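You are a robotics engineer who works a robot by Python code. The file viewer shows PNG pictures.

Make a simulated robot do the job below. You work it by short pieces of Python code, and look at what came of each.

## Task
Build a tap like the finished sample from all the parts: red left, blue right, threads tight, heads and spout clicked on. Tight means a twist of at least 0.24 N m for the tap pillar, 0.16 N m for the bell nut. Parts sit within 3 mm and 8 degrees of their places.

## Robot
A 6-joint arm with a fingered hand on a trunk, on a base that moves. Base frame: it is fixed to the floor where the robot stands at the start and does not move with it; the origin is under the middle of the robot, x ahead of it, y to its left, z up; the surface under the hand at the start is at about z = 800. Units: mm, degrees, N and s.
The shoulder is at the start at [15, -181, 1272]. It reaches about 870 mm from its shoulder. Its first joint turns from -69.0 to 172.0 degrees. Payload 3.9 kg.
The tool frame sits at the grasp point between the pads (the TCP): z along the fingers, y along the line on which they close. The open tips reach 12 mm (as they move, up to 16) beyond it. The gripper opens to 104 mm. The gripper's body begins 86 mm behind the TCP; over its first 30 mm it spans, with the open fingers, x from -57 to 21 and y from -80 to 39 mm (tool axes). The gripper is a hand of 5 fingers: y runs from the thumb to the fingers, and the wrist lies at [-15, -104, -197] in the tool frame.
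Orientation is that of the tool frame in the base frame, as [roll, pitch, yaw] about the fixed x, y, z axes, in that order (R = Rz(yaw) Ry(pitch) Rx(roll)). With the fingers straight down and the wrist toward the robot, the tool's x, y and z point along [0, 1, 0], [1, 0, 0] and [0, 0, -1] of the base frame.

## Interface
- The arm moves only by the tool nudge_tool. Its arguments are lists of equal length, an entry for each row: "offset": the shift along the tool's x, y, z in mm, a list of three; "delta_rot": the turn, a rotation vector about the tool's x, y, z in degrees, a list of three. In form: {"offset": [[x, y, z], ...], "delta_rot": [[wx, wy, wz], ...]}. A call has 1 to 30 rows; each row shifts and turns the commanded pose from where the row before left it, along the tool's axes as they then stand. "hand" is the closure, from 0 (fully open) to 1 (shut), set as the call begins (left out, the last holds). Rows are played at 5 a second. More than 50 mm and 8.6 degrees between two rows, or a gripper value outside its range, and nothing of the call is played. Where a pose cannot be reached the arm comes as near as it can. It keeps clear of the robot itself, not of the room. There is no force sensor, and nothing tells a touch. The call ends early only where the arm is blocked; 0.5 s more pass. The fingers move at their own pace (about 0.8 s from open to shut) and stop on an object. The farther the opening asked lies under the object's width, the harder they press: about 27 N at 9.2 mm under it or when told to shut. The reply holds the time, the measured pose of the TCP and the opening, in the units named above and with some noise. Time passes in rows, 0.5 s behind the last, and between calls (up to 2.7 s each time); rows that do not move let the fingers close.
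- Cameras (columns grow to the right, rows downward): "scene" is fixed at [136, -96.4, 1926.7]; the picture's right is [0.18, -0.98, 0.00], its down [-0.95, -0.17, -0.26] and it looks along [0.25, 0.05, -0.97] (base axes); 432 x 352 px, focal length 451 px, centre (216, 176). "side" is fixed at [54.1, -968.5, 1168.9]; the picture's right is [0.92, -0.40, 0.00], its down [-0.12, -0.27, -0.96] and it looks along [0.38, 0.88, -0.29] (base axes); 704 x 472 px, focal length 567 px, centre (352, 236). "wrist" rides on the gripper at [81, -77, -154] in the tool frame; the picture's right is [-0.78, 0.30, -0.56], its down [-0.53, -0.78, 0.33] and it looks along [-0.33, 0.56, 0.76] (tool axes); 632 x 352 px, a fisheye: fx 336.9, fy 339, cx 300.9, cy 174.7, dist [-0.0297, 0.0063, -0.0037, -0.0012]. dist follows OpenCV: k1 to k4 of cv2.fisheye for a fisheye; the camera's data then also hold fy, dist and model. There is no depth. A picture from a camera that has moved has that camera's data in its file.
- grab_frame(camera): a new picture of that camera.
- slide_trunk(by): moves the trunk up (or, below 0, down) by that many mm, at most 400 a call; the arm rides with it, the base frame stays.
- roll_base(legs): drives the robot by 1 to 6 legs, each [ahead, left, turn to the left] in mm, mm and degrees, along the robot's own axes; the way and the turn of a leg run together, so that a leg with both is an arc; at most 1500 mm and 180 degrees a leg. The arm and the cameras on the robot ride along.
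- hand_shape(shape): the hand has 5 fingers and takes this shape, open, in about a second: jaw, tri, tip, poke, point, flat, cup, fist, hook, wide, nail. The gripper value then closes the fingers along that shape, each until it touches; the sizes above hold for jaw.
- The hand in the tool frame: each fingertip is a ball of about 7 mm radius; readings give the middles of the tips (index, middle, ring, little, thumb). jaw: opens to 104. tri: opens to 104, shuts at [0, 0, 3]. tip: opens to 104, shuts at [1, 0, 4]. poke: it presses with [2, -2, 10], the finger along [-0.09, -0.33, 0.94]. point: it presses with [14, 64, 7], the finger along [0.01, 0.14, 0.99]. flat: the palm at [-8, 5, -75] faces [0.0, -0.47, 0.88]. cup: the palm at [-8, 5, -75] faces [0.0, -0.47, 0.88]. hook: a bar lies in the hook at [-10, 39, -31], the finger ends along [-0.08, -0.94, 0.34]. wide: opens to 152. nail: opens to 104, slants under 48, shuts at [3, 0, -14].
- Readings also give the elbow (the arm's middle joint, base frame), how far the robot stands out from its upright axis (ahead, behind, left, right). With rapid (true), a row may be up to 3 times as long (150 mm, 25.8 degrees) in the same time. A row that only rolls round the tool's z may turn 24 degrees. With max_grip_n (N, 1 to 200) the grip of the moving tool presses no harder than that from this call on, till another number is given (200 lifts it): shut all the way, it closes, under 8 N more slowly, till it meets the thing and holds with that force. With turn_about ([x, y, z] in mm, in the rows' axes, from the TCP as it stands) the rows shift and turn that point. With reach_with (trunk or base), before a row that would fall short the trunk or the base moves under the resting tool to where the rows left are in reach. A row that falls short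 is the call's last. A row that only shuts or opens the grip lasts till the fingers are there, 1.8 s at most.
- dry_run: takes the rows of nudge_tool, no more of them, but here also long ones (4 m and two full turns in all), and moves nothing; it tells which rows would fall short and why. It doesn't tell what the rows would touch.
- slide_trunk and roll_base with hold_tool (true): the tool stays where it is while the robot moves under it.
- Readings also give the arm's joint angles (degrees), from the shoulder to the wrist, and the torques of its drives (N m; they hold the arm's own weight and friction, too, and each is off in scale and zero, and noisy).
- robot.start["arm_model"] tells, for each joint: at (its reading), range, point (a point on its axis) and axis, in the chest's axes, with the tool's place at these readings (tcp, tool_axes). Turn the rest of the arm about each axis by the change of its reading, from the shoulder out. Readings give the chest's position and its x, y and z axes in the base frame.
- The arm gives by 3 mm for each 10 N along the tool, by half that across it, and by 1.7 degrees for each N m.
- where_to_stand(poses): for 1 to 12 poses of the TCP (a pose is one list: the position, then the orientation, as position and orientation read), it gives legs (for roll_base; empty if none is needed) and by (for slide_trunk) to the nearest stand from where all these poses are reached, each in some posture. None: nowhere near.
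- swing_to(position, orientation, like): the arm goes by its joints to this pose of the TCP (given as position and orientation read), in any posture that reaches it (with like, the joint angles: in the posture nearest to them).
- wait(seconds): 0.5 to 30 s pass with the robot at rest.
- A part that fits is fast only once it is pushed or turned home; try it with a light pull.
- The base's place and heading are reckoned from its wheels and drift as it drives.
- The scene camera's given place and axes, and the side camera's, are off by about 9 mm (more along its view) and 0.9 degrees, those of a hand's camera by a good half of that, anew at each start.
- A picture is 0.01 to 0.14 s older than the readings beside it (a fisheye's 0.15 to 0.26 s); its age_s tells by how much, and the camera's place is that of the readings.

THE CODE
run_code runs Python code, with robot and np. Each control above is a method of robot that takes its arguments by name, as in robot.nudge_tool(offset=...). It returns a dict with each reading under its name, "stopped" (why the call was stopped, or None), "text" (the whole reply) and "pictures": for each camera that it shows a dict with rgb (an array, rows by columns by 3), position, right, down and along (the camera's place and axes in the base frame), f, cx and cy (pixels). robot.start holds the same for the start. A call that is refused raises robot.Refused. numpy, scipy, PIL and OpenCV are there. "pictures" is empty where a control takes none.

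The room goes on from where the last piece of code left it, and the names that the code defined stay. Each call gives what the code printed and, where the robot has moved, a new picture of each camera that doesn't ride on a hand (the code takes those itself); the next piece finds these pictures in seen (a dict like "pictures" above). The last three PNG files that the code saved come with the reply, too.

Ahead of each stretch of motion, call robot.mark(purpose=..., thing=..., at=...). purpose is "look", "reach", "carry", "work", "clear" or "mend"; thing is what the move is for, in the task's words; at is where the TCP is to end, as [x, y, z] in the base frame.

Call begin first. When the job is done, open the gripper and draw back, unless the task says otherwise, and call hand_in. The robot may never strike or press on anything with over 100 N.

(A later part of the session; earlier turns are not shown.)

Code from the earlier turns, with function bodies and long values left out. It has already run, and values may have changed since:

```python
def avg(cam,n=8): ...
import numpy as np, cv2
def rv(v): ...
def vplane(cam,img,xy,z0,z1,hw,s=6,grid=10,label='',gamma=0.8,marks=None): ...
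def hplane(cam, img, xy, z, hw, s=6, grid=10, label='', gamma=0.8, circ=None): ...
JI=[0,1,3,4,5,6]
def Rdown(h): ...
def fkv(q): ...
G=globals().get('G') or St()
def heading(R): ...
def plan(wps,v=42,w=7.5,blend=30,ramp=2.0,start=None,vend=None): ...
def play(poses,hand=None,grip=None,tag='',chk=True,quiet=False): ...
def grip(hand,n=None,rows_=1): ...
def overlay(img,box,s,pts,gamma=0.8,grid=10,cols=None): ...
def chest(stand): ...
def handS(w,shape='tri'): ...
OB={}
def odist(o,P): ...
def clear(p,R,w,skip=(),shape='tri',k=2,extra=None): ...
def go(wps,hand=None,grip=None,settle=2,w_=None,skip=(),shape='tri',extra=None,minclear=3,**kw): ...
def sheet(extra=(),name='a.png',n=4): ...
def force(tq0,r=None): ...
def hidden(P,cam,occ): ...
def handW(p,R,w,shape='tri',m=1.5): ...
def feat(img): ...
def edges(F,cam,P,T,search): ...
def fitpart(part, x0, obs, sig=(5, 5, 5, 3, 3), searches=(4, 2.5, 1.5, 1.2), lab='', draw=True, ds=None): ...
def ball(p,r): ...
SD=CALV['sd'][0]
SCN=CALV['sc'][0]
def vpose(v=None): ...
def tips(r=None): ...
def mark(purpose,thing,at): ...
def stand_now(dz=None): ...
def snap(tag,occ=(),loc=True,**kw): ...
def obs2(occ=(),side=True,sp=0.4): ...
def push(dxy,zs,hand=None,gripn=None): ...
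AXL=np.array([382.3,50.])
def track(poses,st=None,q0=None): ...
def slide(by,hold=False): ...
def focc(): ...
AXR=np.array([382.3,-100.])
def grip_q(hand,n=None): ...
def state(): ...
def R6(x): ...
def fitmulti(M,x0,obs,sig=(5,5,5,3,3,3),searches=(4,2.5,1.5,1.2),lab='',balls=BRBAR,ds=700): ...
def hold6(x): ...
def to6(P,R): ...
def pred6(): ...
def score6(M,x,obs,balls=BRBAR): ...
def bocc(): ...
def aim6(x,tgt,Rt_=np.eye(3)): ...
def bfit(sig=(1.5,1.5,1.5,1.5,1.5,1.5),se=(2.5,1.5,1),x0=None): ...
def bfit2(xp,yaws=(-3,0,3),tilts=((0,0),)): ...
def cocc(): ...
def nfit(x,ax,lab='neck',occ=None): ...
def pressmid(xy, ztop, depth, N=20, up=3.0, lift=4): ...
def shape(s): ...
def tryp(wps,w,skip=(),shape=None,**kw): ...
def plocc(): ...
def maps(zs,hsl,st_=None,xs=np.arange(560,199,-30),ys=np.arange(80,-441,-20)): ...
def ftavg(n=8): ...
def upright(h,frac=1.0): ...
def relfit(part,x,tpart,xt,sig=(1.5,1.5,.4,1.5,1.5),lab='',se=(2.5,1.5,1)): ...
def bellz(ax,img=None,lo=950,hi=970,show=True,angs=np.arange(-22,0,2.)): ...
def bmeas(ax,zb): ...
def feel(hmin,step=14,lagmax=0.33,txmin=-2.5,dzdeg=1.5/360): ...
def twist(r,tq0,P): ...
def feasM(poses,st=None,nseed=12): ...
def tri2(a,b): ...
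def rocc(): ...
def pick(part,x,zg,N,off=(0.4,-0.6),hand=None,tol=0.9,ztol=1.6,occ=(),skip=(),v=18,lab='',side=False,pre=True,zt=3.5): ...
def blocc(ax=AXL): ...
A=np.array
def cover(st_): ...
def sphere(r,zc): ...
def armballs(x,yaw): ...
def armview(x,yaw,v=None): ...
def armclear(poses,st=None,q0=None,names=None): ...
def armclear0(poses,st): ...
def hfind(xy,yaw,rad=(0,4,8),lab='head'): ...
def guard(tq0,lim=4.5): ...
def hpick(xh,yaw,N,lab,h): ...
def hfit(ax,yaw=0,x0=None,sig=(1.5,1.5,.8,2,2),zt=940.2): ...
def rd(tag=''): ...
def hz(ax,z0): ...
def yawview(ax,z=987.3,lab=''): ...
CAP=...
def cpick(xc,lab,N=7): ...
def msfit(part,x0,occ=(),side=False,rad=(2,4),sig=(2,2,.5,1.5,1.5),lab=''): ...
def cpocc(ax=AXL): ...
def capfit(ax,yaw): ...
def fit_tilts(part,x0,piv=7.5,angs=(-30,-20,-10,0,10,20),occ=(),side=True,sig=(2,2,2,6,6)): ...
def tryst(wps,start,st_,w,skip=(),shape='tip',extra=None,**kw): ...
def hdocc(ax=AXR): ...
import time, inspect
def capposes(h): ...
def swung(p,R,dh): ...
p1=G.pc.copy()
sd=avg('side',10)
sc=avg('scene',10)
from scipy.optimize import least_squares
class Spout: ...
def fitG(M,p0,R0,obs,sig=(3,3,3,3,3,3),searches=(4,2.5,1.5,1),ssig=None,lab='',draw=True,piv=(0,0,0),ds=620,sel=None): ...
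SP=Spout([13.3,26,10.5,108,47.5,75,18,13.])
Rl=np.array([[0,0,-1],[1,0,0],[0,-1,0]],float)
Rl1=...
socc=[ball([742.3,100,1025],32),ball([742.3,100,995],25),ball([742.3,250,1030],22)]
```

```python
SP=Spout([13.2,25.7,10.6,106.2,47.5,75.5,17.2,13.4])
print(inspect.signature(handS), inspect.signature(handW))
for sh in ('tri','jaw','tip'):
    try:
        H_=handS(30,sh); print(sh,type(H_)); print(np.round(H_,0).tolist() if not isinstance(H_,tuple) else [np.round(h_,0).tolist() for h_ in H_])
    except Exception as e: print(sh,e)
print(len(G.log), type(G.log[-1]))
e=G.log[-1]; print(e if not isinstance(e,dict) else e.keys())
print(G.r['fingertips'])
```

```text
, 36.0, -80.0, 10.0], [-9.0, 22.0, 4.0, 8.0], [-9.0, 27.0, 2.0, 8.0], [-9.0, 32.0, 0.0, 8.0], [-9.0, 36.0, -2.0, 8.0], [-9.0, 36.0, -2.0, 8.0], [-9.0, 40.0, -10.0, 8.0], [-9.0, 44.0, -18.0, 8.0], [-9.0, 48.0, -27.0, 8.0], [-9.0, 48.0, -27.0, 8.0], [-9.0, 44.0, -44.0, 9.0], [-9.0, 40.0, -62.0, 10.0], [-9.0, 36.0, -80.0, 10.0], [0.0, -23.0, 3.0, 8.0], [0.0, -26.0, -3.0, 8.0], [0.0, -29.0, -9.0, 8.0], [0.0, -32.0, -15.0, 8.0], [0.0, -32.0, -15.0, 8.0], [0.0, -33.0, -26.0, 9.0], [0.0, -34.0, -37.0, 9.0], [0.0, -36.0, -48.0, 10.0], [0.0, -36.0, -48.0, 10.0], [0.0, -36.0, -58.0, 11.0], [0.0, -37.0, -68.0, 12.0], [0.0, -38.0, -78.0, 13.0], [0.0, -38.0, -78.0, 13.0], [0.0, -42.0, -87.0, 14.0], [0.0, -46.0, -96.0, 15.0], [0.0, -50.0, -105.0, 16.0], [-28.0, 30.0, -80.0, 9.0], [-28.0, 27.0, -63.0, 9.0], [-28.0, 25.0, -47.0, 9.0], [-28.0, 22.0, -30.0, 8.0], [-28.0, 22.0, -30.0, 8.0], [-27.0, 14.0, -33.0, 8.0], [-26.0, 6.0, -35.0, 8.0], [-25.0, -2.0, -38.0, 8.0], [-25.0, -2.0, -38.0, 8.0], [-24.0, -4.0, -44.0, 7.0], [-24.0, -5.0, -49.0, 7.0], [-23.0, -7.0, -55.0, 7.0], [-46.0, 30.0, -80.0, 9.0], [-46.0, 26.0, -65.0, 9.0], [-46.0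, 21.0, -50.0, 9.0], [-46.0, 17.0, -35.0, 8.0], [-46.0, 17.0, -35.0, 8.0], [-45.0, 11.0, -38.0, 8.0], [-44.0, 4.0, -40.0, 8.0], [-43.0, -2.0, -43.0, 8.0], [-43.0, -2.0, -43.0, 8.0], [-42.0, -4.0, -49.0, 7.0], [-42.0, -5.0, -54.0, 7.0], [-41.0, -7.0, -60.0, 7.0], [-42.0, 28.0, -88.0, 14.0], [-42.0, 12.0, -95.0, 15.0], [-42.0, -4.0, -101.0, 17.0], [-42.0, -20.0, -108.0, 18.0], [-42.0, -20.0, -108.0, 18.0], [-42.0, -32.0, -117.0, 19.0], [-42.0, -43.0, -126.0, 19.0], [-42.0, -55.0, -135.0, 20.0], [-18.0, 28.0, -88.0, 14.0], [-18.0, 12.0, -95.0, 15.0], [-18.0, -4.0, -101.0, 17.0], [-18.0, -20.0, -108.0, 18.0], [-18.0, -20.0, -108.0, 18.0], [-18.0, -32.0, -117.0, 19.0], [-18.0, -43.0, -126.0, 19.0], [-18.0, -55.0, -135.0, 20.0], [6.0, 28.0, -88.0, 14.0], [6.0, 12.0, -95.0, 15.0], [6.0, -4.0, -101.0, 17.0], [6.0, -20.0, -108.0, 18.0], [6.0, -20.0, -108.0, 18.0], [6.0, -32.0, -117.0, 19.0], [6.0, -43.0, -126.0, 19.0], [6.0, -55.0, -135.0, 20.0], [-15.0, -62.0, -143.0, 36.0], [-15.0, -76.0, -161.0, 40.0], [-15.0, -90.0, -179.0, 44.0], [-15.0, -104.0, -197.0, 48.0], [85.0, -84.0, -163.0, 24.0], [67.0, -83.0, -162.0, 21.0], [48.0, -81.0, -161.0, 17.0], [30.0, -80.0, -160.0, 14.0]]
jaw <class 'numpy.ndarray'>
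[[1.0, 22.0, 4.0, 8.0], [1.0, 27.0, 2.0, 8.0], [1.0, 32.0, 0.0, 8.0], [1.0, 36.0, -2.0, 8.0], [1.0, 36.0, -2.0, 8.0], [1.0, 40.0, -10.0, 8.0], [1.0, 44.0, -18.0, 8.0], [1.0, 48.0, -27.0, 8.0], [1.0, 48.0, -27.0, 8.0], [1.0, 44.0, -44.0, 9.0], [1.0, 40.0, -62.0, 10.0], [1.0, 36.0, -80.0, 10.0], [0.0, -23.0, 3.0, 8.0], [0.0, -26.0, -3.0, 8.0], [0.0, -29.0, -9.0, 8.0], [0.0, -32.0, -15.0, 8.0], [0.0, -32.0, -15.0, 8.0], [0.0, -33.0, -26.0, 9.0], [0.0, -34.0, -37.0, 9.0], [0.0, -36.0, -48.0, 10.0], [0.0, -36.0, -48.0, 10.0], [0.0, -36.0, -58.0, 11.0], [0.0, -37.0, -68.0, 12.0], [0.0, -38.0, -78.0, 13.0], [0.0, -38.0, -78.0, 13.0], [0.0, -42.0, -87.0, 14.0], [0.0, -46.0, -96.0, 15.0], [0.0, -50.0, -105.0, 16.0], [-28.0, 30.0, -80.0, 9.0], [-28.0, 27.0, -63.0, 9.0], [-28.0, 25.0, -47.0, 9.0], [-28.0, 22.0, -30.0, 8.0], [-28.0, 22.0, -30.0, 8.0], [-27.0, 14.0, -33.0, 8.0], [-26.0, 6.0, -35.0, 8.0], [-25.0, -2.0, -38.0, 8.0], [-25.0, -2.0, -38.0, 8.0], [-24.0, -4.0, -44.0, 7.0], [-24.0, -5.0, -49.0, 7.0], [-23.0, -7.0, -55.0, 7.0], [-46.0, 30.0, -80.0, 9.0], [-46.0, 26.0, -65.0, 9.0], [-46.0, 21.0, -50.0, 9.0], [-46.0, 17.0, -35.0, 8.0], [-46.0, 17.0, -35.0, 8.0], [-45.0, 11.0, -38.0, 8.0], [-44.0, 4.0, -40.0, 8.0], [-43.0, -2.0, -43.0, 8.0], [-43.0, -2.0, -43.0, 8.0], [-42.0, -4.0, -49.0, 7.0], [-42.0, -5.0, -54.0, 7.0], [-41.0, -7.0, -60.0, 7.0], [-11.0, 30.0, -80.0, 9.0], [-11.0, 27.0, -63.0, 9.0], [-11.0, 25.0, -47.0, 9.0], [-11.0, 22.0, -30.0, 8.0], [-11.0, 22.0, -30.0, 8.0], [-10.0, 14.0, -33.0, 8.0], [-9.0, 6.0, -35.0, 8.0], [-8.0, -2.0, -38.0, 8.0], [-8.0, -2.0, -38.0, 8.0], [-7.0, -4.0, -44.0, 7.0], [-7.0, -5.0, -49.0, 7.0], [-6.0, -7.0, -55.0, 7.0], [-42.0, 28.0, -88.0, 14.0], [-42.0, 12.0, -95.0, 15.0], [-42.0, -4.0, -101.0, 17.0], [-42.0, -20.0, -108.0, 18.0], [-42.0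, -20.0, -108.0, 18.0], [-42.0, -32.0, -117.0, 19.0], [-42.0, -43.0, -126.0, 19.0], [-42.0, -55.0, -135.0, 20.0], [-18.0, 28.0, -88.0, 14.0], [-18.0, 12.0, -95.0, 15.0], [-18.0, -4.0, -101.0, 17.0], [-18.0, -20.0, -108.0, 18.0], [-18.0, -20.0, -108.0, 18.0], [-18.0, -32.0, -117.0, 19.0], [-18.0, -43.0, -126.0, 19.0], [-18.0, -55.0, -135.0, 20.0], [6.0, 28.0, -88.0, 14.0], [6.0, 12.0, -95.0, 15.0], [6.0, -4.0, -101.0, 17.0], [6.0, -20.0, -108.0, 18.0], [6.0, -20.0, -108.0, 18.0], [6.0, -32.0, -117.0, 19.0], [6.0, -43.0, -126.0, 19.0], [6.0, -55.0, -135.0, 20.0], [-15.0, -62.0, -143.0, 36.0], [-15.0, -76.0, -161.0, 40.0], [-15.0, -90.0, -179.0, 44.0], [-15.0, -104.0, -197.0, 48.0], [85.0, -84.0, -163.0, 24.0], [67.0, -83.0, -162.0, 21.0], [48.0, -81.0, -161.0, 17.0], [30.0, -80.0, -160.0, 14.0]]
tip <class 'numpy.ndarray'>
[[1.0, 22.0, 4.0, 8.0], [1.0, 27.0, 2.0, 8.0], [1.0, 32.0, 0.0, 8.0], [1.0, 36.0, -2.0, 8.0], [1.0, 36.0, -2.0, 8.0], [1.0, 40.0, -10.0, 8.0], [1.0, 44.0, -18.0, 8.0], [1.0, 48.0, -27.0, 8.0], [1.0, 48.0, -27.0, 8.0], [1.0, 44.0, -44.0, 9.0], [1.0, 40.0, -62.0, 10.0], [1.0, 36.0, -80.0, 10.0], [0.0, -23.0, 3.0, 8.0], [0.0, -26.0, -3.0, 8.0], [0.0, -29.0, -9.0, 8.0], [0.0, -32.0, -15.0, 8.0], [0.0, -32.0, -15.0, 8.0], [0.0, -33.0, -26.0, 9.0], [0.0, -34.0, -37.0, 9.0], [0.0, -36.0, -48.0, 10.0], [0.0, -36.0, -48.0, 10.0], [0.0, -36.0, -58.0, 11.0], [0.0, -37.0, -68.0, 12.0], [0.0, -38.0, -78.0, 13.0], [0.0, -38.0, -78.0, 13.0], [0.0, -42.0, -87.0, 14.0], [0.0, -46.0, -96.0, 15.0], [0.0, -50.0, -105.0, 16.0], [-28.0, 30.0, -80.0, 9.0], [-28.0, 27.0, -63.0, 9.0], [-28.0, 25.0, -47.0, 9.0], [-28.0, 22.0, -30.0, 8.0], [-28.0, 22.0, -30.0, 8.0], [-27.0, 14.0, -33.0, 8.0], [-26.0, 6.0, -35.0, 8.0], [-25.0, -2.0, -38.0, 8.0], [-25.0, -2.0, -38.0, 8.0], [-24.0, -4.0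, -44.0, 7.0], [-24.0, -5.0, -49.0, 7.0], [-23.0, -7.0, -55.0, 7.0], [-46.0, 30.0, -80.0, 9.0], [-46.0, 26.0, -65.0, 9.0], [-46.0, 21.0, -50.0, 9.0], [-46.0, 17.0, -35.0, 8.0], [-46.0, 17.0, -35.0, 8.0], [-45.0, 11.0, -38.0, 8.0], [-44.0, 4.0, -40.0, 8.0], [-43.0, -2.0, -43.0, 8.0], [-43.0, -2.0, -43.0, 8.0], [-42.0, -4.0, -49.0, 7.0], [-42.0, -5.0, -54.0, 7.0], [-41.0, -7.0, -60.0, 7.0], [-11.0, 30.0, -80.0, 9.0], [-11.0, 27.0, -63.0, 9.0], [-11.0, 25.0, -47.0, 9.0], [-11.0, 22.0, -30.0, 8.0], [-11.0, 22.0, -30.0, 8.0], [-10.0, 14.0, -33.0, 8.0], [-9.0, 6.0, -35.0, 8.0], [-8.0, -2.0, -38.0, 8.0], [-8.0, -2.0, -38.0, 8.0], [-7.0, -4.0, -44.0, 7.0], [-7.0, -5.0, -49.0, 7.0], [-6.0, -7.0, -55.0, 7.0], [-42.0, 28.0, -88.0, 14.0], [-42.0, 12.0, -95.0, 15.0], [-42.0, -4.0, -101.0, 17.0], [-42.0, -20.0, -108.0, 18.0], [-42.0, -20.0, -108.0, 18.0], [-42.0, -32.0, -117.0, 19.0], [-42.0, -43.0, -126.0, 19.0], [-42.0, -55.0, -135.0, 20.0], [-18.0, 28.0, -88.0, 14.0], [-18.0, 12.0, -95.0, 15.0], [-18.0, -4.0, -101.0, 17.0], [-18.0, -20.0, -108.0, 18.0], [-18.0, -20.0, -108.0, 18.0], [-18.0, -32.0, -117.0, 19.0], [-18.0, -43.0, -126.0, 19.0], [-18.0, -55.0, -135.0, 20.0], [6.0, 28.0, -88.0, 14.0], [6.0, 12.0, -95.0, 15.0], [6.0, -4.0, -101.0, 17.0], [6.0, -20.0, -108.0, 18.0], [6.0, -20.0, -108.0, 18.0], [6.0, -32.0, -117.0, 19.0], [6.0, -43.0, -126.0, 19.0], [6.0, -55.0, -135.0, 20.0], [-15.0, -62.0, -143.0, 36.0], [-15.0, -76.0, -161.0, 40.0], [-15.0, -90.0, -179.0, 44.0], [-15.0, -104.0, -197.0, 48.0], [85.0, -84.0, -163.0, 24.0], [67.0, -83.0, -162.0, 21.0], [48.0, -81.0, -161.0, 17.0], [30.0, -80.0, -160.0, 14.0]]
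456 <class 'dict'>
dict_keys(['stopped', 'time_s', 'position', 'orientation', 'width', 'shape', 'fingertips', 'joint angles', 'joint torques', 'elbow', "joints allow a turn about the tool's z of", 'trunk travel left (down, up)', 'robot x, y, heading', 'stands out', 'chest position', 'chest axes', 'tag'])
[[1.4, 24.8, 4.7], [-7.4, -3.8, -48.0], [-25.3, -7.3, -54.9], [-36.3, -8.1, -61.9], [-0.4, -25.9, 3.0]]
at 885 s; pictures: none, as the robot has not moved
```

```python
seenw=set()
for e in G.log:
    if e['shape'] in('tri','jaw') and 14<e['width']<48 and (e['shape'],round(e['width']/4)) not in seenw:
        seenw.add((e['shape'],round(e['width']/4))); print(e['shape'],e['width'],e['fingertips'])
def grasp_sp(beta,a,dep=0.5):
    # tool pose in the spout's frame
    rf,hf,rp,L,Rb,zo,ho,ro=SP.v; b=np.radians(beta)
    c=np.array([-Rb+Rb*np.cos(b),0,L+Rb*np.sin(b)]); t=np.array([-np.sin(b),0,np.cos(b)]); n=np.array([np.cos(b),0,np.sin(b)])
    R=np.c_[t,n,np.cross(t,n)]@rv([0,-a,0]); return c-R[:,2]*dep,R
PIN=np.array([382.3,-25,952.4]); pl0=A([525,-258,813]); Rl0=Rl1
for beta,a in [(0,15),(10,10),(15,0),(20,0),(20,8),(25,0),(25,8),(30,0),(35,0)]:
    c,R=grasp_sp(beta,a); pk=(pl0+Rl0@c,Rl0@R); pc_=(PIN+c,R)
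    m,q=feasM([pk,(pk[0]+[0,0,50],pk[1]),pc_,(pc_[0]+[0,0,28],R)],nseed=6)
    print(beta,a,'pick',pk[0].round(),round(heading(pk[1])),clear(*pk,34,('spout','table'),'tri',1),'place',pc_[0].round(),clear(*pc_,21,(),'tri',1),'margins',m.round(), armclear([pc_],None,q[2]))
```

```text
tri 41.2 [[8.9, 24.7, 3.1], [-9.7, 27.7, 2.9], [-25.0, -6.5, -62.7], [-36.0, -7.0, -69.4], [0.3, -25.7, 1.8]]
tri 47.3 [[9.4, 30.3, 5.2], [-9.3, 31.2, 5.0], [-26.6, -5.2, -65.3], [-37.0, -5.1, -70.1], [-0.1, -32.3, 3.0]]
tri 31.4 [[7.4, 18.3, 3.5], [-9.8, 19.1, 2.7], [-23.7, -7.6, -61.2], [-36.1, -6.8, -67.2], [-0.3, -25.2, 2.8]]
tri 36.2 [[8.8, 26.0, 3.8], [-8.4, 26.1, 4.8], [-24.5, -6.7, -60.1], [-35.1, -8.0, -65.7], [-0.2, -25.7, 3.0]]
tri 18.5 [[9.3, 14.7, 4.4], [-9.3, 13.7, 2.7], [-24.8, -6.5, -55.9], [-35.6, -7.6, -62.0], [-0.1, -16.4, 2.7]]
tri 14.5 [[9.3, 14.7, 4.4], [-8.9, 15.0, 4.4], [-24.8, -6.5, -55.9], [-35.7, -9.0, -62.5], [0.1, -17.0, 2.3]]
tri 22.1 [[8.6, 16.1, 3.8], [-7.6, 17.4, 3.5], [-25.3, -4.7, -65.1], [-37.3, -5.0, -71.2], [0.3, -20.7, 3.4]]
jaw 21.0 [[6.7, 16.8, 4.4], [-11.2, 18.9, 4.0], [-27.1, 13.3, 0.1], [-42.2, 13.4, -12.1], [0.7, -17.5, 2.8]]
jaw 17.6 [[7.1, 15.2, 4.5], [-12.1, 20.2, 4.1], [-27.0, 11.2, -0.3], [-41.6, 12.8, -12.4], [-1.0, -17.0, 1.9]]
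tri 45.2 [[9.6, 26.7, 3.2], [-8.8, 25.4, 4.3], [-23.4, -6.6, -57.1], [-35.6, -7.8, -62.7], [-0.3, -35.1, 3.1]]
tri 29.7 [[9.9, 22.7, 4.2], [-9.1, 23.0, 3.8], [-25.7, -5.2, -66.5], [-37.9, -6.2, -69.5], [-3.9, -24.4, 2.1]]
0 15 pick [ 419. -259.  812.] 91 [(-10.0, 'plate')] place [ 382.  -25. 1059.] [(14.8, 'headR.p')] margins [39. 33. 11.  8.] [(101, 'headR.i', 11)]
10 10 pick [ 410. -260.  812.] 101 [(-6.9, 'plate')] place [ 382.  -25. 1067.] [(19.3, 'headR.p')] margins [33. 32. 14. 10.] [(89, 'headR.i', 14)]
15 0 pick [ 407. -261.  812.] 106 [(-8.2, 'plate')] place [ 381.  -26. 1071.] [(9.8, 'headR.p')] margins [19. 16. 15. 12.] [(69, 'headR.i', 15)]
20 0 pick [ 403. -262.  812.] 111 [(-7.3, 'plate')] place [ 379.  -26. 1075.] [(12.5, 'headR.p')] margins [16. 12. 16. 12.] [(67, 'headR.i', 16)]
20 8 pick [ 403. -262.  812.] 111 [(-6.2, 'plate')] place [ 379.  -25. 1075.] [(26.5, 'headR.p')] margins [24. 22. 13. 12.] [(81, 'headR.i', 13)]
25 0 pick [ 399. -264.  812.] 116 [(-4.9, 'plate')] place [ 378.  -26. 1079.] [(14.8, 'headR.p')] margins [12.  9. 19. 14.] [(64, 'headR.i', 19)]
25 8 pick [ 399. -264.  812.] 116 [(-3.6, 'plate')] place [ 378.  -25. 1079.] [(29.5, 'headR.p')] margins [20. 18. 11.  9.] [(78, 'headR.i', 11)]
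30 0 pick [ 395. -266.  812.] 121 [(-1.7, 'plate')] place [ 376.  -26. 1082.] [(17.5, 'headR.p')] margins [10.  6. 21. 17.] [(61, 'headR.i', 21)]
35 0 pick [ 392. -268.  811.] 126 [(2.0, 'plate')] place [ 374.  -26. 1086.] [(20.7, 'headR.p')] margins [ 7.  2. 17. 15.] [(58, 'headR.i', 17)]
at 885 s; pictures: none, as the robot has not moved
```

```python
def grasp_sp2(beta,a=0,dep=0.5):
    rf,hf,rp,L,Rb,zo,ho,ro=SP.v; b=np.radians(beta)
    c=np.array([-Rb+Rb*np.cos(b),0,L+Rb*np.sin(b)]); t=-np.array([-np.sin(b),0,np.cos(b)]); n=-np.array([np.cos(b),0,np.sin(b)])
    R=np.c_[t,n,np.cross(t,n)]@rv([0,-a,0]); return c-R[:,2]*dep,R
for beta,a in [(0,0),(15,0),(25,0),(30,0),(30,-8),(35,0),(40,0),(45,0),(45,-8),(55,0),(70,0),(90,0)]:
    c,R=grasp_sp2(beta,a); pk=(pl0+Rl0@c,Rl0@R); pc_=(PIN+c,R)
    m,q=feasM([pk,(pk[0]+[0,0,50],pk[1]),pc_,(pc_[0]+[0,0,28],R)],nseed=10)
    print(beta,a,'pick',pk[0].round(),round(heading(pk[1])),clear(*pk,34,('spout','table'),'tri',2),armclear([pk],None,q[0]),'| place',pc_[0].round(),clear(*pc_,21,(),'tri',1),'margins',m.round(), armclear([pc_],None,q[2]),q[0][JI].round(),q[2][JI].round())
```

```text
0 0 pick [ 419. -259.  812.] -89 [(-16.8, 'headR.i'), (-2.8, 'headR.p')] [(-35, 'headR.i', 8)] | place [ 382.  -26. 1059.] [(30.5, 'headR.p')] margins [  8.   8. -30.   2.] [(95, 'wall', -26)] [  8.   0.  78. -36. -93. 101.] [0. 0. 0. 0. 0. 0.]
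15 0 pick [ 407. -261.  812.] -74 [(-7.5, 'headR.i'), (4.4, 'plate')] [(-24, 'headR.i', 7)] | place [ 381.  -26. 1071.] [(39.2, 'headR.p')] margins [7. 7. 1. 3.] [(89, 'headR.i', 1)] [  1.   1.  87. -37. -85.  89.] [  19.   24.   95.  116. -114. -169.]
25 0 pick [ 399. -264.  812.] -64 [(9.4, 'plate'), (12.4, 'headR.i')] [(-4, 'headR.i', 7)] | place [ 378.  -26. 1079.] [(42.2, 'headR.p')] margins [  7.   7. -30.   1.] [(168, 'wall', -26)] [ -3.   2.  91. -35. -79.  80.] [0. 0. 0. 0. 0. 0.]
30 0 pick [ 395. -266.  812.] -59 [(11.3, 'headR.i'), (12.7, 'plate')] [(8, 'headR.i', 7)] | place [ 376.  -26. 1082.] [(43.2, 'headR.p')] margins [  7.   7. -30. -30.] [(193, 'wall', -26)] [ -6.   3.  94. -34. -76.  76.] [0. 0. 0. 0. 0. 0.]
30 -8 pick [ 395. -266.  812.] -59 [(11.5, 'headR.i'), (13.8, 'plate')] [(33, 'headR.i', 8)] | place [ 376.  -25. 1082.] [(52.9, 'headR.p')] margins [8. 8. 1. 5.] [(123, 'headR.i', 1)] [-10.   4.  97. -31. -69.  82.] [  16.   27.  111.  106. -109. -171.]
35 0 pick [ 392. -268.  811.] -54 [(3.9, 'headR.i'), (11.7, 'bellR.i')] [(21, 'headR.i', 8)] | place [ 374.  -26. 1086.] [(44.3, 'headR.p')] margins [  8.   8. -30. -30.] [(222, 'wall', -26)] [ -8.   4.  96. -32. -74.  72.] [0. 0. 0. 0. 0. 0.]
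40 0 pick [ 388. -271.  811.] -49 [(0.1, 'headR.i'), (7.9, 'bellR.i')] [(34, 'headR.i', 8)] | place [ 371.  -26. 1089.] [(45.5, 'headR.p')] margins [  8.   9. -30. -30.] [(254, 'wall', -26)] [-10.   5.  98. -30. -71.  68.] [0. 0. 0. 0. 0. 0.]
45 0 pick [ 385. -274.  811.] -44 [(0.9, 'headR.i'), (8.5, 'bellR.i')] [(47, 'headR.i', 9)] | place [ 368.  -26. 1092.] [(46.7, 'headR.p')] margins [  9.  11. -30. -30.] [(291, 'wall', -26)] [-12.   7.  99. -27. -68.  64.] [0. 0. 0. 0. 0. 0.]
45 -8 pick [ 385. -274.  811.] -44 [(18.8, 'headR.i'), (27.4, 'plate')] [(74, 'headR.i', 11)] | place [ 368.  -25. 1092.] [(55.0, 'headR.p')] margins [ 11.  13. -30. -30.] [(398, 'wall', -26)] [-16.  10. 102. -22. -61.  70.] [0. 0. 0. 0. 0. 0.]
55 0 pick [ 380. -280.  811.] -34 [(14.3, 'headR.i'), (22.0, 'bellR.i')] [(73, 'headR.i', 12)] | place [ 362.  -26. 1098.] [(48.7, 'headR.p')] margins [12. 14.  5.  1.] [(145, 'headR.p', 5)] [-15.  10. 102. -21. -63.  56.] [  12.   31.  121.  101. -102.  167.]
70 0 pick [ 375. -291.  811.] -19 [(49.8, 'headR.i'), (55.3, 'plate')] [(112, 'headR.i', 18)] | place [ 351.  -26. 1103.] [(51.8, 'headR.p')] margins [18. 22. 14. 10.] [(162, 'headR.p', 14)] [-20.  18. 105.  -9. -55.  45.] [  6.  35. 130.  94. -94. 158.]
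90 0 pick [ 372. -307.  811.] 1 [(46.1, 'spray'), (74.0, 'plate')] [(143, 'plate', 29)] | place [ 335.  -26. 1106.] [(56.0, 'headR.p')] margins [29. 28.  4.  2.] [(175, 'headR.p', 4)] [-24.  29. 106.  10. -45.  27.] [ -3.  39. 140.  83. -82. 145.]
at 885 s; pictures: none, as the robot has not moved
```

```python
from scipy.spatial.transform import Rotation as Rot
def slerp(R0,R1,f): return rv(np.degrees(Rot.from_matrix(R1@R0.T).as_rotvec())*f)@R0
def grasp_sp3(beta,rho=-3,dep=2.5):
    c,R=grasp_sp2(beta,0,0); R=R@rv([rho,0,0]); return c-R[:,2]*dep,R
BETA=65
cg,Rg=grasp_sp3(BETA); pk=(pl0+Rl0@cg,Rl0@Rg); pc_=(PIN+cg,Rg); print(pk[0].round(1),pk[1].round(3),heading(pk[1]),pc_[0].round(1))
wps=[(A([410,-185,1040]),Rdown(52)),(A([415,-262,960]),Rdown(5)),(pk[0]+[0,0,70],pk[1]),(pk[0]+[0,0,30],pk[1])]
P=tryp(wps,40,(),'tri'); print(min(armclear(P))); qpk=track(P+[pk])[-1]; print(qpk.round())
q0=np.zeros(7); q0[JI]=qpk[:6]
def spclear(P,skip=('spout',)):
    out=[]
    for p,R in P:
        Rs=R@Rg.T; ps=p-Rs@cg; B=SP.balls(ps,Rs); d={n:(odist(OB[n],B[:,:3])-B[:,3]).min() for n in OB if n not in skip}; k=min(d,key=d.get); out.append((round(float(d[k])),k))
    return out
def showcarry(wps,start,q0,**kw):
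    P=plan(wps,start=start,**kw); t=track(P,None,q0); ac=armclear(P,None,q0); sc=spclear(P)
    for (p,R),t_,a_,s_ in zip(P,t,ac,sc):
        Rs=R@Rg.T; print(p.round(),'foot',(p-Rs@cg).round(),'up %.2f'%Rs[2,2],t_[:6].round(),'e%.1f m%d'%(t_[6],t_[7]),a_[:2],s_,clear(p,R,21,('spout',),'tri',1))
    return P
w2=[(pk[0]+[2,0,25],pk[1]),(A([400,-280,920]),slerp(pk[1],pc_[1],.22)),(A([420,-250,1050]),slerp(pk[1],pc_[1],.55)),(A([420,-160,1150]),slerp(pk[1],pc_[1],.88)),(A([395,-55,1160]),pc_[1]),(pc_[0]+[0,0,40],pc_[1]),(pc_[0]+[0,0,24],pc_[1])]
P=showcarry(w2,pk,q0)
```

```text
[ 375.9 -287.1  813.3] [[ 0.41  0.91  0.06]
 [ 0.91 -0.41 -0.03]
 [ 0.    0.07 -1.  ]] -24.35118301348738 [ 354.9  -27.5 1101.8]
16 q2 [21. 31. 43. 49. 50. 49. 47. 44. 41. 38. 33. 28. 23. 19. 16. 16.] 
margin [10. 11. 12. 12. 12. 13. 13. 14. 16. 17. 19. 20. 23. 19. 17. 16.] err 0.0
[(16.7, 'spout'), (19.7, 'headR.p'), (29.9, 'table')]
(105, 'headR.i', 16)
[-20.  14. 104. -17. -54.  51.   0.  15.]
[ 377. -287.  824.] foot [ 526. -258.  823.] up -0.02 [-20.  15. 106. -17. -56.  50.] e0.0 m15 (101, 'headR.i') (8, 'table') [(10.9, 'table')]
[ 381. -286.  849.] foot [ 531. -262.  844.] up 0.02 [-18.  17. 111. -12. -65.  50.] e0.0 m17 (102, 'headR.i') (28, 'table') [(35.2, 'headR.i')]
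[ 387. -284.  872.] foot [ 538. -271.  857.] up 0.10 [-14.  20. 114.  -4. -76.  52.] e0.0 m22 (109, 'headR.i') (41, 'table') [(50.6, 'headR.i')]
[ 393. -282.  894.] foot [ 543. -278.  869.] up 0.18 [-10.  24. 116.   4. -86.  57.] e0.0 m26 (123, 'headR.i') (50, 'spray') [(77.1, 'plate')]
[ 399. -280.  917.] foot [ 546. -285.  881.] up 0.27 [ -6.  28. 117.  13. -94.  62.] e0.0 m20 (142, 'headR.i') (61, 'spray') [(95.4, 'plate')]
[ 403. -275.  941.] foot [ 547. -288.  893.] up 0.35 [  -2.   32.  117.   22. -102.   68.] e0.0 m13 (165, 'headR.i') (76, 'spray') [(111.8, 'plate')]
[ 407. -270.  965.] foot [ 545. -289.  905.] up 0.44 [   2.   35.  117.   32. -108.   76.] e0.0 m7 (185, 'headR.i') (93, 'spray') [(119.8, 'headR.i')]
[ 411. -264.  989.] foot [ 542. -288.  918.] up 0.52 [   7.   39.  116.   42. -112.   83.] e0.0 m2 (205, 'headR.i') (106, 'table') [(114.3, 'headR.i')]
[ 414. -259. 1013.] foot [ 538. -286.  930.] up 0.60 [  10.   42.  115.   52. -115.   91.] e2.6 m0 (221, 'nbboard') (118, 'headR.i') [(112.9, 'headR.i')]
[ 418. -253. 1037.] foot [ 533. -283.  943.] up 0.68 [  14.   45.  113.   63. -115.   98.] e13.8 m0 (233, 'nbboard') (120, 'headR.i') [(117.3, 'headR.i')]
[ 420. -242. 1058.] foot [ 526. -273.  954.] up 0.75 [  18.   47.  111.   71. -115.  106.] e22.7 m0 (243, 'nbboard') (120, 'headR.i') [(121.2, 'headR.i')]
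[ 420. -226. 1077.] foot [ 515. -256.  962.] up 0.81 [  20.   47.  110.   79. -115.  114.] e27.1 m0 (247, 'nbcup') (117, 'headR.i') [(119.1, 'headR.i')]
[ 420. -209. 1095.] foot [ 504. -238.  972.] up 0.87 [  22.   48.  109.   87. -115.  122.] e25.3 m0 (251, 'nbcup') (111, 'headR.i') [(116.1, 'headR.i')]
[ 420. -193. 1114.] foot [ 493. -217.  983.] up 0.92 [  24.   49.  108.   94. -115.  130.] e17.5 m0 (254, 'nbcup') (92, 'headR.i') [(116.4, 'headR.i')]
[ 420. -176. 1132.] foot [ 481. -196.  994.] up 0.95 [  25.   49.  108.  101. -115.  137.] e3.7 m0 (257, 'nbcup') (80, 'headR.i') [(118.2, 'headR.p')]
[ 418. -153. 1148.] foot [ 467. -166. 1005.] up 0.98 [  25.   50.  109.  106. -112.  145.] e0.0 m3 (258, 'nbcup') (65, 'headR.i') [(116.2, 'headR.p')]
[ 409. -114. 1154.] foot [ 449. -121. 1008.] up 0.99 [  23.   47.  114.  108. -107.  154.] e0.0 m7 (247, 'headR.i') (30, 'headR.i') [(103.0, 'headR.p')]
[ 399.  -74. 1158.] foot [ 431.  -75. 1009.] up 1.00 [  22.   42.  118.  107. -104.  162.] e0.0 m10 (221, 'headR.i') (19, 'headR.i') [(98.0, 'headR.p')]
[ 376.  -42. 1151.] foot [ 403.  -39. 1002.] up 1.00 [  18.   38.  125.  104. -101.  167.] e0.0 m5 (199, 'headR.i') (23, 'headR.i') [(93.3, 'headR.p')]
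[ 355.  -28. 1136.] foot [382. -25. 987.] up 1.00 [  14.   36.  129.  101. -100.  167.] e0.0 m4 (184, 'headR.p') (7, 'brC.p') [(84.8, 'headR.p')]
[ 355.  -27. 1126.] foot [382. -25. 976.] up 1.00 [  13.   35.  128.   99. -100.  166.] e0.0 m5 (177, 'headR.p') (-3, 'brC.p') [(75.3, 'headR.p')]
at 885 s; pictures: none, as the robot has not moved
```

```python
def gsp(beta,a,rho,dep=2.5):
    c,R=grasp_sp2(beta,a,0); R=R@rv([rho,0,0]); return c-R[:,2]*dep,R
qs=np.array([13,35,0,128,99,-100,166.])
def qat(pose,st_=None):
    t=track([pose,pose],st_,qs)[-1]; return t
for beta in (60,65,70,75,80):
    for a in (-6,0,6):
        row=[]
        for rho in (0,-3,-10):
            c,R=gsp(beta,a,rho); t=qat((PIN+c+[0,0,20],R)); row.append('%s e%.0f'%(t[[2,4,5]].round().astype(int),t[6]))
        print(beta,a,row)
c,R=gsp(70,0,-8)
for st_ in [(-27,2,0,71),(-27,2,6,71),(-27,2,11.5,71),(-27,2,18,71),(-27,2,11.5,0),(-27,2,11.5,-60),(-70,2,11.5,71),(-27,50,11.5,71),(-27,-50,11.5,71)]:
    print(st_,qat((PIN+c+[0,0,20],R),st_).round())
```

```text
60 -6 ['[130 -95 172] e2', '[ 129 -100  172] e8', '[ 128 -113  172] e21']
60 0 ['[125 -98 167] e0', '[ 125 -103  168] e0', '[ 124 -114  172] e0']
60 6 ['[ 120 -102  161] e0', '[ 120 -107  163] e0', '[ 120 -115  167] e8']
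65 -6 ['[133 -92 169] e0', '[133 -98 171] e0', '[ 132 -111  172] e11']
65 0 ['[128 -96 164] e0', '[ 128 -100  165] e0', '[ 128 -112  169] e0']
65 6 ['[ 123 -100  158] e0', '[ 123 -104  160] e0', '[ 123 -115  164] e0']
70 -6 ['[136 -89 166] e0', '[136 -95 168] e0', '[ 135 -108  172] e1']
70 0 ['[131 -93 161] e0', '[131 -98 163] e0', '[ 131 -110  167] e0']
70 6 ['[126 -98 155] e0', '[ 127 -102  157] e0', '[ 127 -113  161] e0']
75 -6 ['[138 -86 163] e0', '[139 -92 165] e0', '[ 138 -106  170] e0']
75 0 ['[134 -90 157] e0', '[134 -95 160] e0', '[ 135 -108  164] e0']
75 6 ['[129 -95 152] e0', '[130 -99 154] e0', '[ 131 -110  159] e0']
80 -6 ['[141 -82 160] e0', '[141 -88 163] e0', '[ 142 -104  167] e0']
80 0 ['[137 -86 154] e0', '[137 -91 157] e0', '[ 138 -105  161] e0']
80 6 ['[132 -92 149] e0', '[133 -96 151] e0', '[ 134 -108  156] e0']
(-27, 2, 0, 71) [  23.    6.  123.   82. -115.  162.   79.    0.]
(-27, 2, 6, 71) [  19.   17.  128.   88. -115.  165.   27.    0.]
(-27, 2, 11.5, 71) [  14.   32.  131.   94. -107.  166.    0.    6.]
(-27, 2, 18, 71) [  4.  55. 135. 102. -83. 164.   0.   8.]
(-27, 2, 11.5, 0) [  24.   38.  134.  105. -104.  172.   16.    0.]
(-27, 2, 11.5, -60) [  34.   42.  135.  114. -103.  172.   43.    0.]
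(-70, 2, 11.5, 71) [  21.   26.  122.   90. -112.  162.    0.    3.]
(-27, 50, 11.5, 71) [ 10.  50. 129. 104. -94. 159.   0.  13.]
(-27, -50, 11.5, 71) [  17.   12.  131.   81. -115.  169.   28.    0.]
at 885 s; pictures: none, as the robot has not moved
```

```python
cg,Rg=gsp(70,0,-3); pk=(pl0+Rl0@cg,Rl0@Rg); pc_=(PIN+cg,Rg); print(pk[0].round(1),heading(pk[1]),pc_[0].round(1))
def fkw(q6,st_=None):
    c,Cm=chest(st_ or stand_now()); q=np.zeros(7); q[JI]=q6; p,R=fkv(q[None])[:2]; return c+Cm@p[0],Cm@R[0]
def q7of(t): q=np.zeros(7); q[JI]=t[:6]; return q
wps=[(A([410,-185,1040]),Rdown(52)),(A([415,-262,960]),Rdown(5)),(pk[0]+[0,0,70],pk[1]),(pk[0]+[0,0,30],pk[1])]
P=plan(wps); t=track(P+[pk]); q0=q7of(t[-1]); qA=t[-2][:6]; print(qA.round(),fkw(qA)[0].round(1))
pC=(A([405,-120,1150]),pc_[1]); qC=qat(pC)[:6]; print(qC.round())
mids=[fkw(qA+(qC-qA)*f) for f in (.2,.4,.6,.8)]
w2=[(pk[0]+[0,0,30],pk[1])]+mids+[pC,(A([385,-50,1155]),pc_[1]),(pc_[0]+[0,0,40],pc_[1]),(pc_[0]+[0,0,24],pc_[1])]
P=showcarry(w2,pk,q0)
```

```text
[ 374.4 -290.9  813.3] -19.34611550613152 [ 351.1  -27.5 1103.4]
[-22.  19. 111. -11. -57.  47.] [ 374.4 -290.9  843.3]
[ 16.  55. 116. 113. -94. 150.]
[ 374. -291.  823.] foot [ 525. -258.  823.] up -0.02 [-22.  17. 107. -12. -53.  47.] e0.0 m17 (115, 'headR.i') (7, 'table') [(10.7, 'table')]
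[ 379. -287.  846.] foot [ 530. -258.  846.] up -0.01 [-21.  20. 112.  -8. -58.  48.] e0.0 m19 (118, 'headR.i') (27, 'table') [(33.5, 'table')]
[ 389. -278.  852.] foot [ 541. -258.  853.] up 0.01 [-19.  21. 112.  -3. -61.  52.] e0.0 m22 (117, 'headR.i') (24, 'table') [(39.0, 'table')]
[ 398. -269.  858.] foot [ 552. -259.  859.] up 0.03 [-18.  23. 113.   3. -63.  57.] e0.0 m24 (118, 'headR.i') (22, 'table') [(42.3, 'plate')]
[ 408. -259.  864.] foot [ 562. -259.  863.] up 0.06 [-16.  24. 113.   8. -64.  62.] e0.0 m26 (119, 'headR.i') (20, 'table') [(38.6, 'plate')]
[ 418. -250.  871.] foot [ 572. -259.  867.] up 0.10 [-15.  26. 112.  14. -65.  67.] e0.0 m28 (122, 'headR.i') (18, 'table') [(39.1, 'plate')]
[ 426. -239.  882.] foot [ 579. -256.  871.] up 0.16 [-13.  28. 113.  20. -67.  72.] e0.0 m30 (125, 'headR.i') (20, 'table') [(46.9, 'plate')]
[ 433. -228.  895.] foot [ 585. -252.  876.] up 0.23 [-11.  30. 113.  26. -70.  77.] e0.0 m30 (130, 'headR.i') (24, 'table') [(49.0, 'plate')]
[ 441. -217.  907.] foot [ 590. -247.  879.] up 0.31 [ -9.  32. 113.  32. -71.  82.] e0.0 m30 (136, 'headR.i') (28, 'table') [(56.0, 'plate')]
[ 448. -206.  921.] foot [ 593. -240.  882.] up 0.38 [ -7.  33. 113.  38. -72.  87.] e0.0 m30 (142, 'headR.i') (34, 'table') [(66.9, 'plate')]
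[ 452. -196.  938.] foot [ 593. -232.  887.] up 0.47 [ -5.  35. 114.  45. -75.  93.] e0.0 m30 (150, 'headR.i') (37, 'plate') [(70.5, 'headR.i')]
[ 455. -185.  957.] foot [ 590. -221.  892.] up 0.56 [ -3.  37. 114.  52. -77.  99.] e0.0 m30 (160, 'headR.i') (38, 'plate') [(60.4, 'headR.i')]
[ 457. -174.  975.] foot [ 586. -209.  898.] up 0.64 [ -1.  39. 114.  58. -78. 104.] e0.0 m29 (168, 'headR.i') (48, 'plate') [(55.2, 'headR.i')]
[ 458. -164.  996.] foot [ 578. -195.  905.] up 0.73 [  1.  41. 114.  65. -80. 110.] e0.0 m29 (179, 'headR.i') (44, 'headR.i') [(53.0, 'headR.i')]
[ 454. -154. 1019.] foot [ 564. -182.  914.] up 0.80 [  4.  43. 115.  73. -83. 116.] e0.0 m29 (191, 'headR.i') (30, 'headR.i') [(51.4, 'headR.i')]
[ 449. -146. 1043.] foot [ 547. -167.  926.] up 0.87 [  6.  46. 115.  80. -85. 123.] e0.0 m29 (203, 'headR.i') (17, 'headR.i') [(48.0, 'headR.i')]
[ 444. -137. 1067.] foot [ 528. -152.  939.] up 0.92 [  8.  48. 115.  88. -87. 129.] e0.0 m27 (216, 'headR.i') (6, 'headR.i') [(50.4, 'headR.i')]
[ 433. -131. 1093.] foot [ 501. -140.  956.] up 0.96 [ 11.  50. 115.  96. -89. 135.] e0.0 m24 (230, 'headR.i') (2, 'headR.i') [(61.2, 'headR.p')]
[ 420. -126. 1120.] foot [ 471. -130.  975.] up 0.99 [ 13.  52. 116. 104. -92. 142.] e0.0 m22 (245, 'headR.i') (24, 'headR.p') [(76.8, 'headR.p')]
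[ 405. -113. 1146.] foot [ 439. -112.  996.] up 1.00 [ 16.  53. 117. 111. -94. 150.] e0.0 m21 (252, 'headR.i') (15, 'headR.i') [(90.4, 'headR.p')]
[ 392.  -76. 1153.] foot [ 424.  -73. 1002.] up 1.00 [ 17.  47. 122. 107. -96. 158.] e0.0 m14 (229, 'headR.p') (10, 'headR.i') [(91.9, 'headR.p')]
[ 372.  -42. 1151.] foot [ 403.  -39. 1000.] up 1.00 [ 16.  40. 128. 102. -98. 163.] e0.0 m8 (204, 'headR.p') (22, 'headR.i') [(91.9, 'headR.p')]
[ 351.  -28. 1137.] foot [382. -25. 987.] up 1.00 [ 12.  37. 132.  98. -97. 165.] e0.0 m7 (190, 'headR.p') (7, 'brC.p') [(85.7, 'headR.p')]
[ 351.  -27. 1127.] foot [382. -25. 976.] up 1.00 [ 11.  36. 131.  97. -98. 163.] e0.0 m8 (183, 'headR.p') (-3, 'brC.p') [(76.3, 'headR.p')]
at 885 s; pictures: none, as the robot has not moved
```

```python
mark('reach','spout',pk[0])
print(clear(G.pc,G.Rc,104,(),'tri'))
shape('tri')
wps=[(A([410,-185,1040]),Rdown(52)),(A([412,-262,960]),Rdown(8)),(pk[0]+[0,0,72],pk[1]),(pk[0]+[0,0,36],pk[1])]
P=tryp(wps,40,(),'tri'); print(min(armclear(P)))
tq0=np.array(G.r['joint torques'])
go(wps,hand=1-36/104,shape='tri',settle=3)
snap('spout',[SP.balls(pl0,Rl0)])
print(G.r['fingertips'])
sprb=[np.c_[OB['spray'][1],np.full(len(OB['spray'][1]),14)]]
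ob=obs2(sprb,True); print([len(o) for o in ob])
pl1,Rl2=fitG(SP,pl0,Rl0,ob[:1],sig=(4,4,.4,.5,.5,2),lab='wrist',piv=(-35,0,100))
pl2,Rl3=fitG(SP,pl1,Rl2,ob,sig=(4,4,.6,.7,.7,2),lab='both',piv=(-35,0,100)); G.ims.append(G.v['rgb']); sheet(n=2)
```

```text
[(43.4, 'headR.i'), (47.0, 'headR.p')]
t 886.3 p [ 384.4  -99.8 1040.1] h 67.9 z-ax [0.001, -0.002, -1.0] w 91.7 | p-cmd [1.5 0.1 1.2] rot [-0.13 -0.06 -0.08] | 
15 q2 [21. 31. 44. 49. 50. 50. 48. 46. 42. 38. 33. 28. 24. 20. 19.] 
margin [10. 11. 12. 12. 12. 13. 13. 15. 16. 18. 19. 21. 24. 20. 20.] err 0.0
[(19.7, 'headR.p'), (21.1, 'spout'), (33.4, 'headR.i')]
(120, 'headR.i', 20)
clear [(19.7, 'headR.p'), (19.9, 'spout'), (33.4, 'headR.i')] 15
t 891.8 p [ 372.9 -292.2  850.9] h -19.1 z-ax [0.063, -0.02, -0.998] w 36.3 | p-cmd [-1.4 -1.3  1.5] rot [0.17 0.11 0.26] | 
locate d [-0.61 -1.73 -0.49 -0.05  0.02  0.03] n 67 e 0.11 sd [0.73 0.34 0.99]
tool W [ 373.32 -293.64  850.08] -cmd [-1.1 -2.7  0.7]
[[8.9, 25.4, 4.5], [-9.3, 24.6, 4.0], [-25.3, -7.3, -54.9], [-36.3, -8.1, -61.9], [-0.2, -25.4, 2.8]]
[4, 4]
wrist p [ 524.11 -260.02  813.62] z [-1.    0.   -0.02] x [ 0.01  1.   -0.01] sd [0.22 0.22 0.31 0.39 0.29 0.21] n [202] sc [0.6]
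both p [ 523.85 -259.78  814.12] z [-1.    0.   -0.02] x [ 0.    1.   -0.01] sd [0.16 0.14 0.16 0.23 0.19 0.14] n [206, 293] sc [0.58, 0.63]
at 892 s; pictures: scene, side, a.png
```

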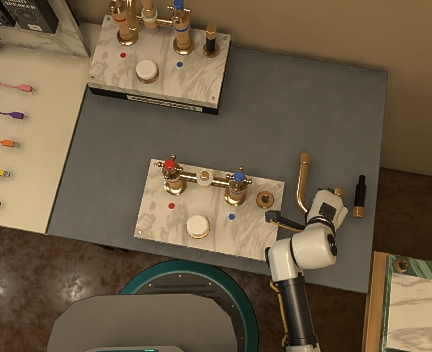

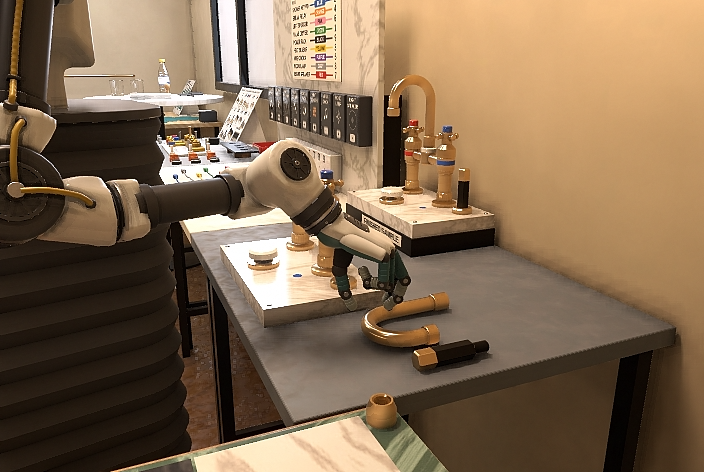

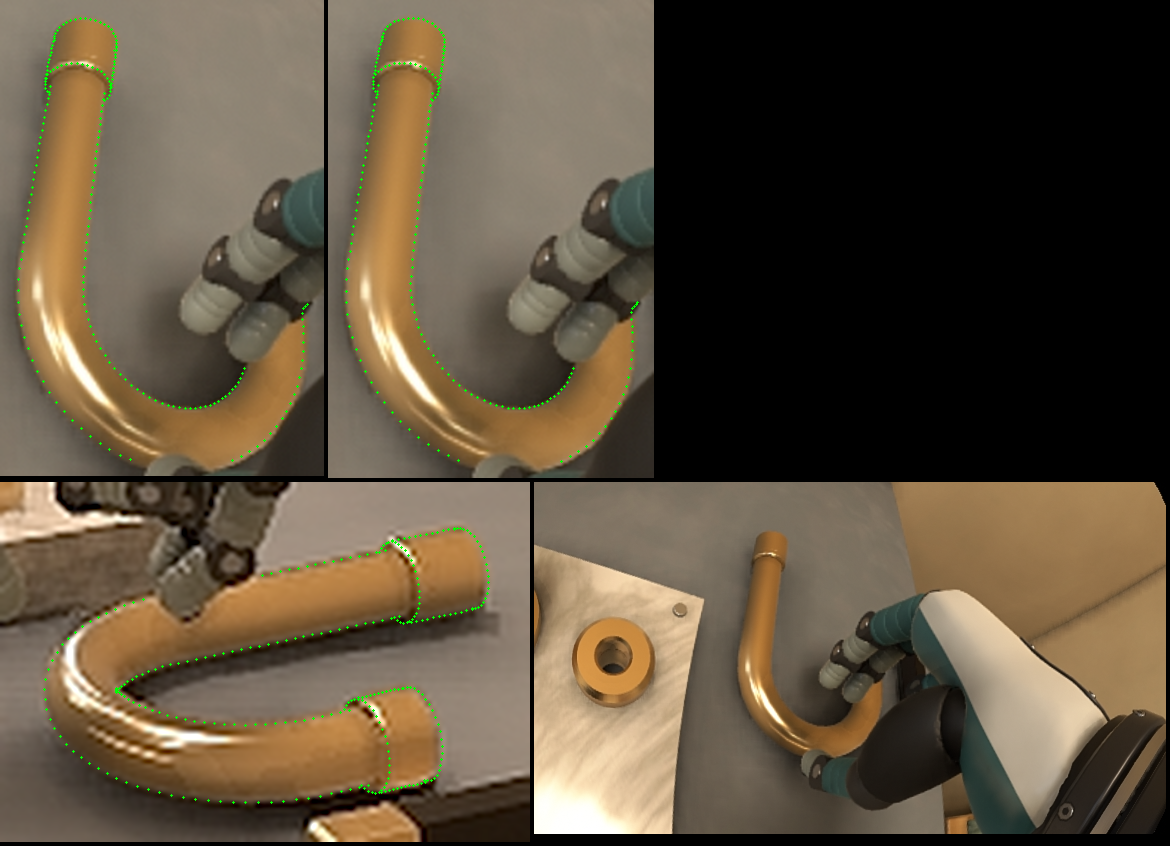

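```python
pl,Rl_=fitG(SP,A([524.1,-260,813.2]),Rl2,ob[:1],sig=(4,4,.15,.3,.3,2),lab='wrist',piv=(-35,0,100),draw=False)
tp,tR=pl+Rl_@cg,Rl_@Rg; p,R=vpose(); print('target',tp.round(1),heading(tR),'now',p.round(1),heading(R))
pcmd=tp-(p-G.pc)+[0,0,0.6]; Rcmd=tR@R.T@G.Rc
tq0=np.array(G.r['joint torques'])
go([(np.r_[pcmd[:2],pcmd[2]+18],Rcmd),(pcmd,Rcmd)],skip=('spout','table'),v=16,blend=6,settle=2,shape='tri',minclear=0)
guard(tq0); print('F',force(tq0).round(1))
snap('spout',[SP.balls(pl,Rl_)],loc=False); ob=obs2(sprb,True)
pl,Rl_=fitG(SP,pl,Rl_,ob[:1],sig=(4,4,1.5,.3,.3,1),lab='wrist',piv=(-35,0,100))
tm=(tips()-pl)@Rl_; 
def onpipe(tm): return np.c_[np.degrees(np.arctan2(tm[:,2]-SP.v[3],tm[:,0]+SP.v[4])),np.hypot(tm[:,2]-SP.v[3],tm[:,0]+SP.v[4])-SP.v[4],tm[:,1]]
print('tips: angle, radial, below axis\n',onpipe(tm)[[0,1,4]].round(1),'\ntips z',tips()[[0,1,4],2].round(1))
G.ims.append(vplane(SD,G.sd['rgb'],tp[:2],790,850,45,s=6)); sheet()
```

```text
wrist p [ 524.18 -260.1   813.47] z [-1.    0.   -0.02] x [ 0.    1.   -0.01] sd [0.19 0.16 0.14 0.27 0.22 0.18] n [199] sc [0.57]
target [ 373.1 -290.7  812.9] -20.22156270840611 now [ 373.3 -293.6  850.1] -19.12988193322543
clear [(48.8, 'headR.i'), (50.9, 'plate'), (56.8, 'bellR.i')] 5
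t 893.3 p [ 375.8 -287.8  814.1] h -20.5 z-ax [0.071, -0.028, -0.997] w 36.5 | p-cmd [1.7 0.2 1.3] rot [-0.16  0.11 -0.05] | 
F [ 0.2 -0.3  1.5]
tool W [ 375.79 -288.02  812.56] -cmd [ 1.6 -0.  -0.2]
wrist p [ 524.74 -258.71  813.49] z [-1.    0.01 -0.02] x [ 0.01  1.   -0.01] sd [0.23 0.29 0.38 0.22 0.23 0.21] n [205] sc [0.54]
tips: angle, radial, below axis
 [[ 43.1 -25.    1.5]
 [ 91.  -25.1   1. ]
 [ 69.2  23.4   2.7]] 
tips z [810.  810.5 807.8]
at 893 s; pictures: scene, side, a.png
```

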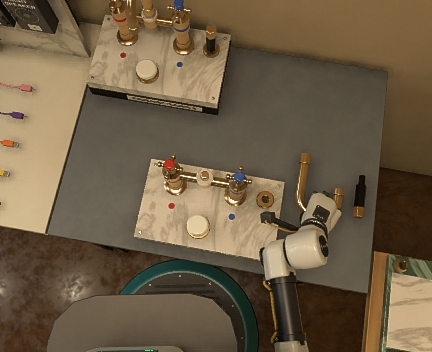

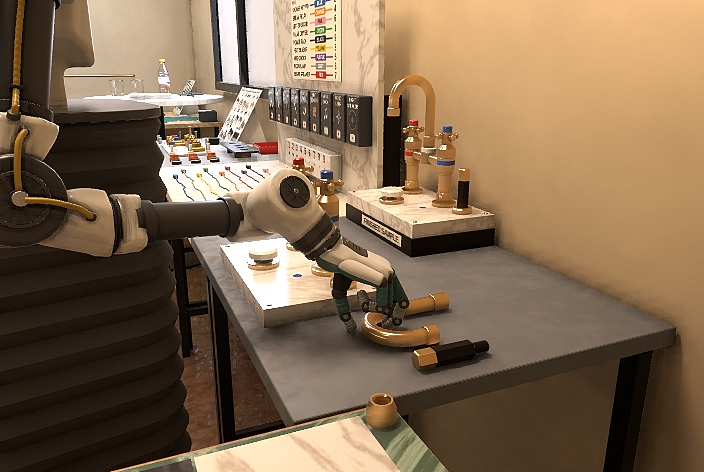

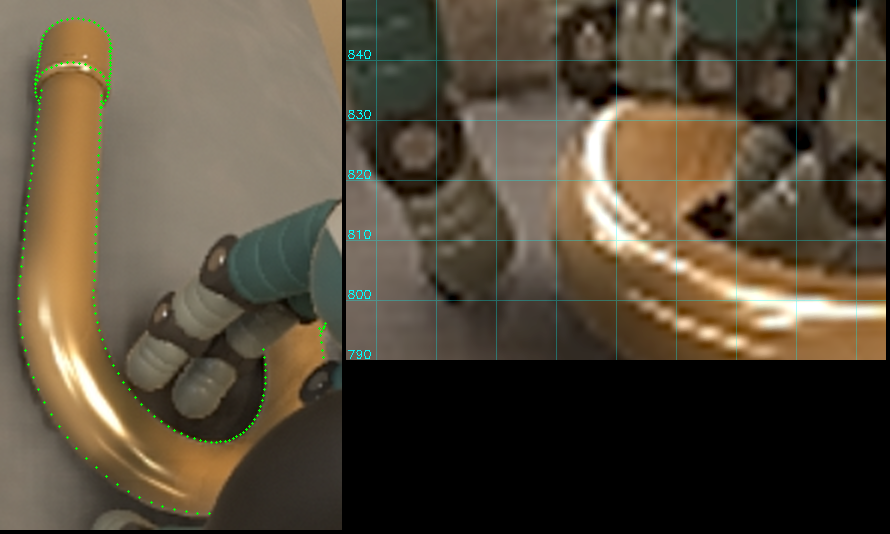

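```python
grip(1.0,26); print(G.r['fingertips'], force(tq0).round(1))
snap('spout',[SP.balls(pl,Rl_)],loc=False); ob=obs2(sprb,True)
pl,Rl_=fitG(SP,pl,Rl_,ob[:1],sig=(4,4,1.5,1,1,2),lab='wrist',piv=(-35,0,100))
tm=(tips()-pl)@Rl_; print('tips: angle, radial, below axis\n',onpipe(tm)[[0,1,4]].round(1),'\ntips z',tips()[[0,1,4],2].round(1))
def holdS(ps,Rs):
    global cg,Rg
    p,R=vpose(); cg0,Rg0=cg,Rg; cg=Rs.T@(p-ps); Rg=Rs.T@R
    print('tool in spout',cg.round(1),'change',(cg-cg0).round(1),'rot(tool axes)',np.degrees(Rot.from_matrix(Rg0.T@Rg).as_rotvec()).round(1))
def predS(): p,R=vpose(); Rs=R@Rg.T; return p-Rs@cg,Rs
holdS(pl,Rl_); sheet()
```

```text
t 894.7 p [ 374.6 -288.   813.1] h -20.5 z-ax [0.069, -0.026, -0.997] w 17.3 | p-cmd [0.5 0.  0.3] rot [ 0.    0.26 -0.05] | 
[[7.5, 14.5, 3.8], [-9.0, 15.1, 4.2], [-24.6, -6.4, -57.8], [-35.8, -8.3, -65.8], [-0.3, -15.7, 2.1]] [-1.5  1.   1. ]
tool W [ 375.   -288.14  812.86] -cmd [ 0.8 -0.1  0.1]
wrist p [ 524.09 -258.91  813.76] z [-1.    0.01 -0.01] x [ 0.01  1.   -0.  ] sd [0.31 0.38 0.49 0.39 0.38 0.28] n [191] sc [0.57]
tips: angle, radial, below axis
 [[ 55.  -15.6   2.1]
 [ 85.3 -16.3   2.4]
 [ 69.7  13.5   2.3]] 
tips z [810.2 809.8 809.6]
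tool in spout [-31.3  -0.8 148.7] change [-0.1  1.7 -2.3] rot(tool axes) [-0.7 -0.3 -0.3]
at 895 s; pictures: scene, side, a.png
```

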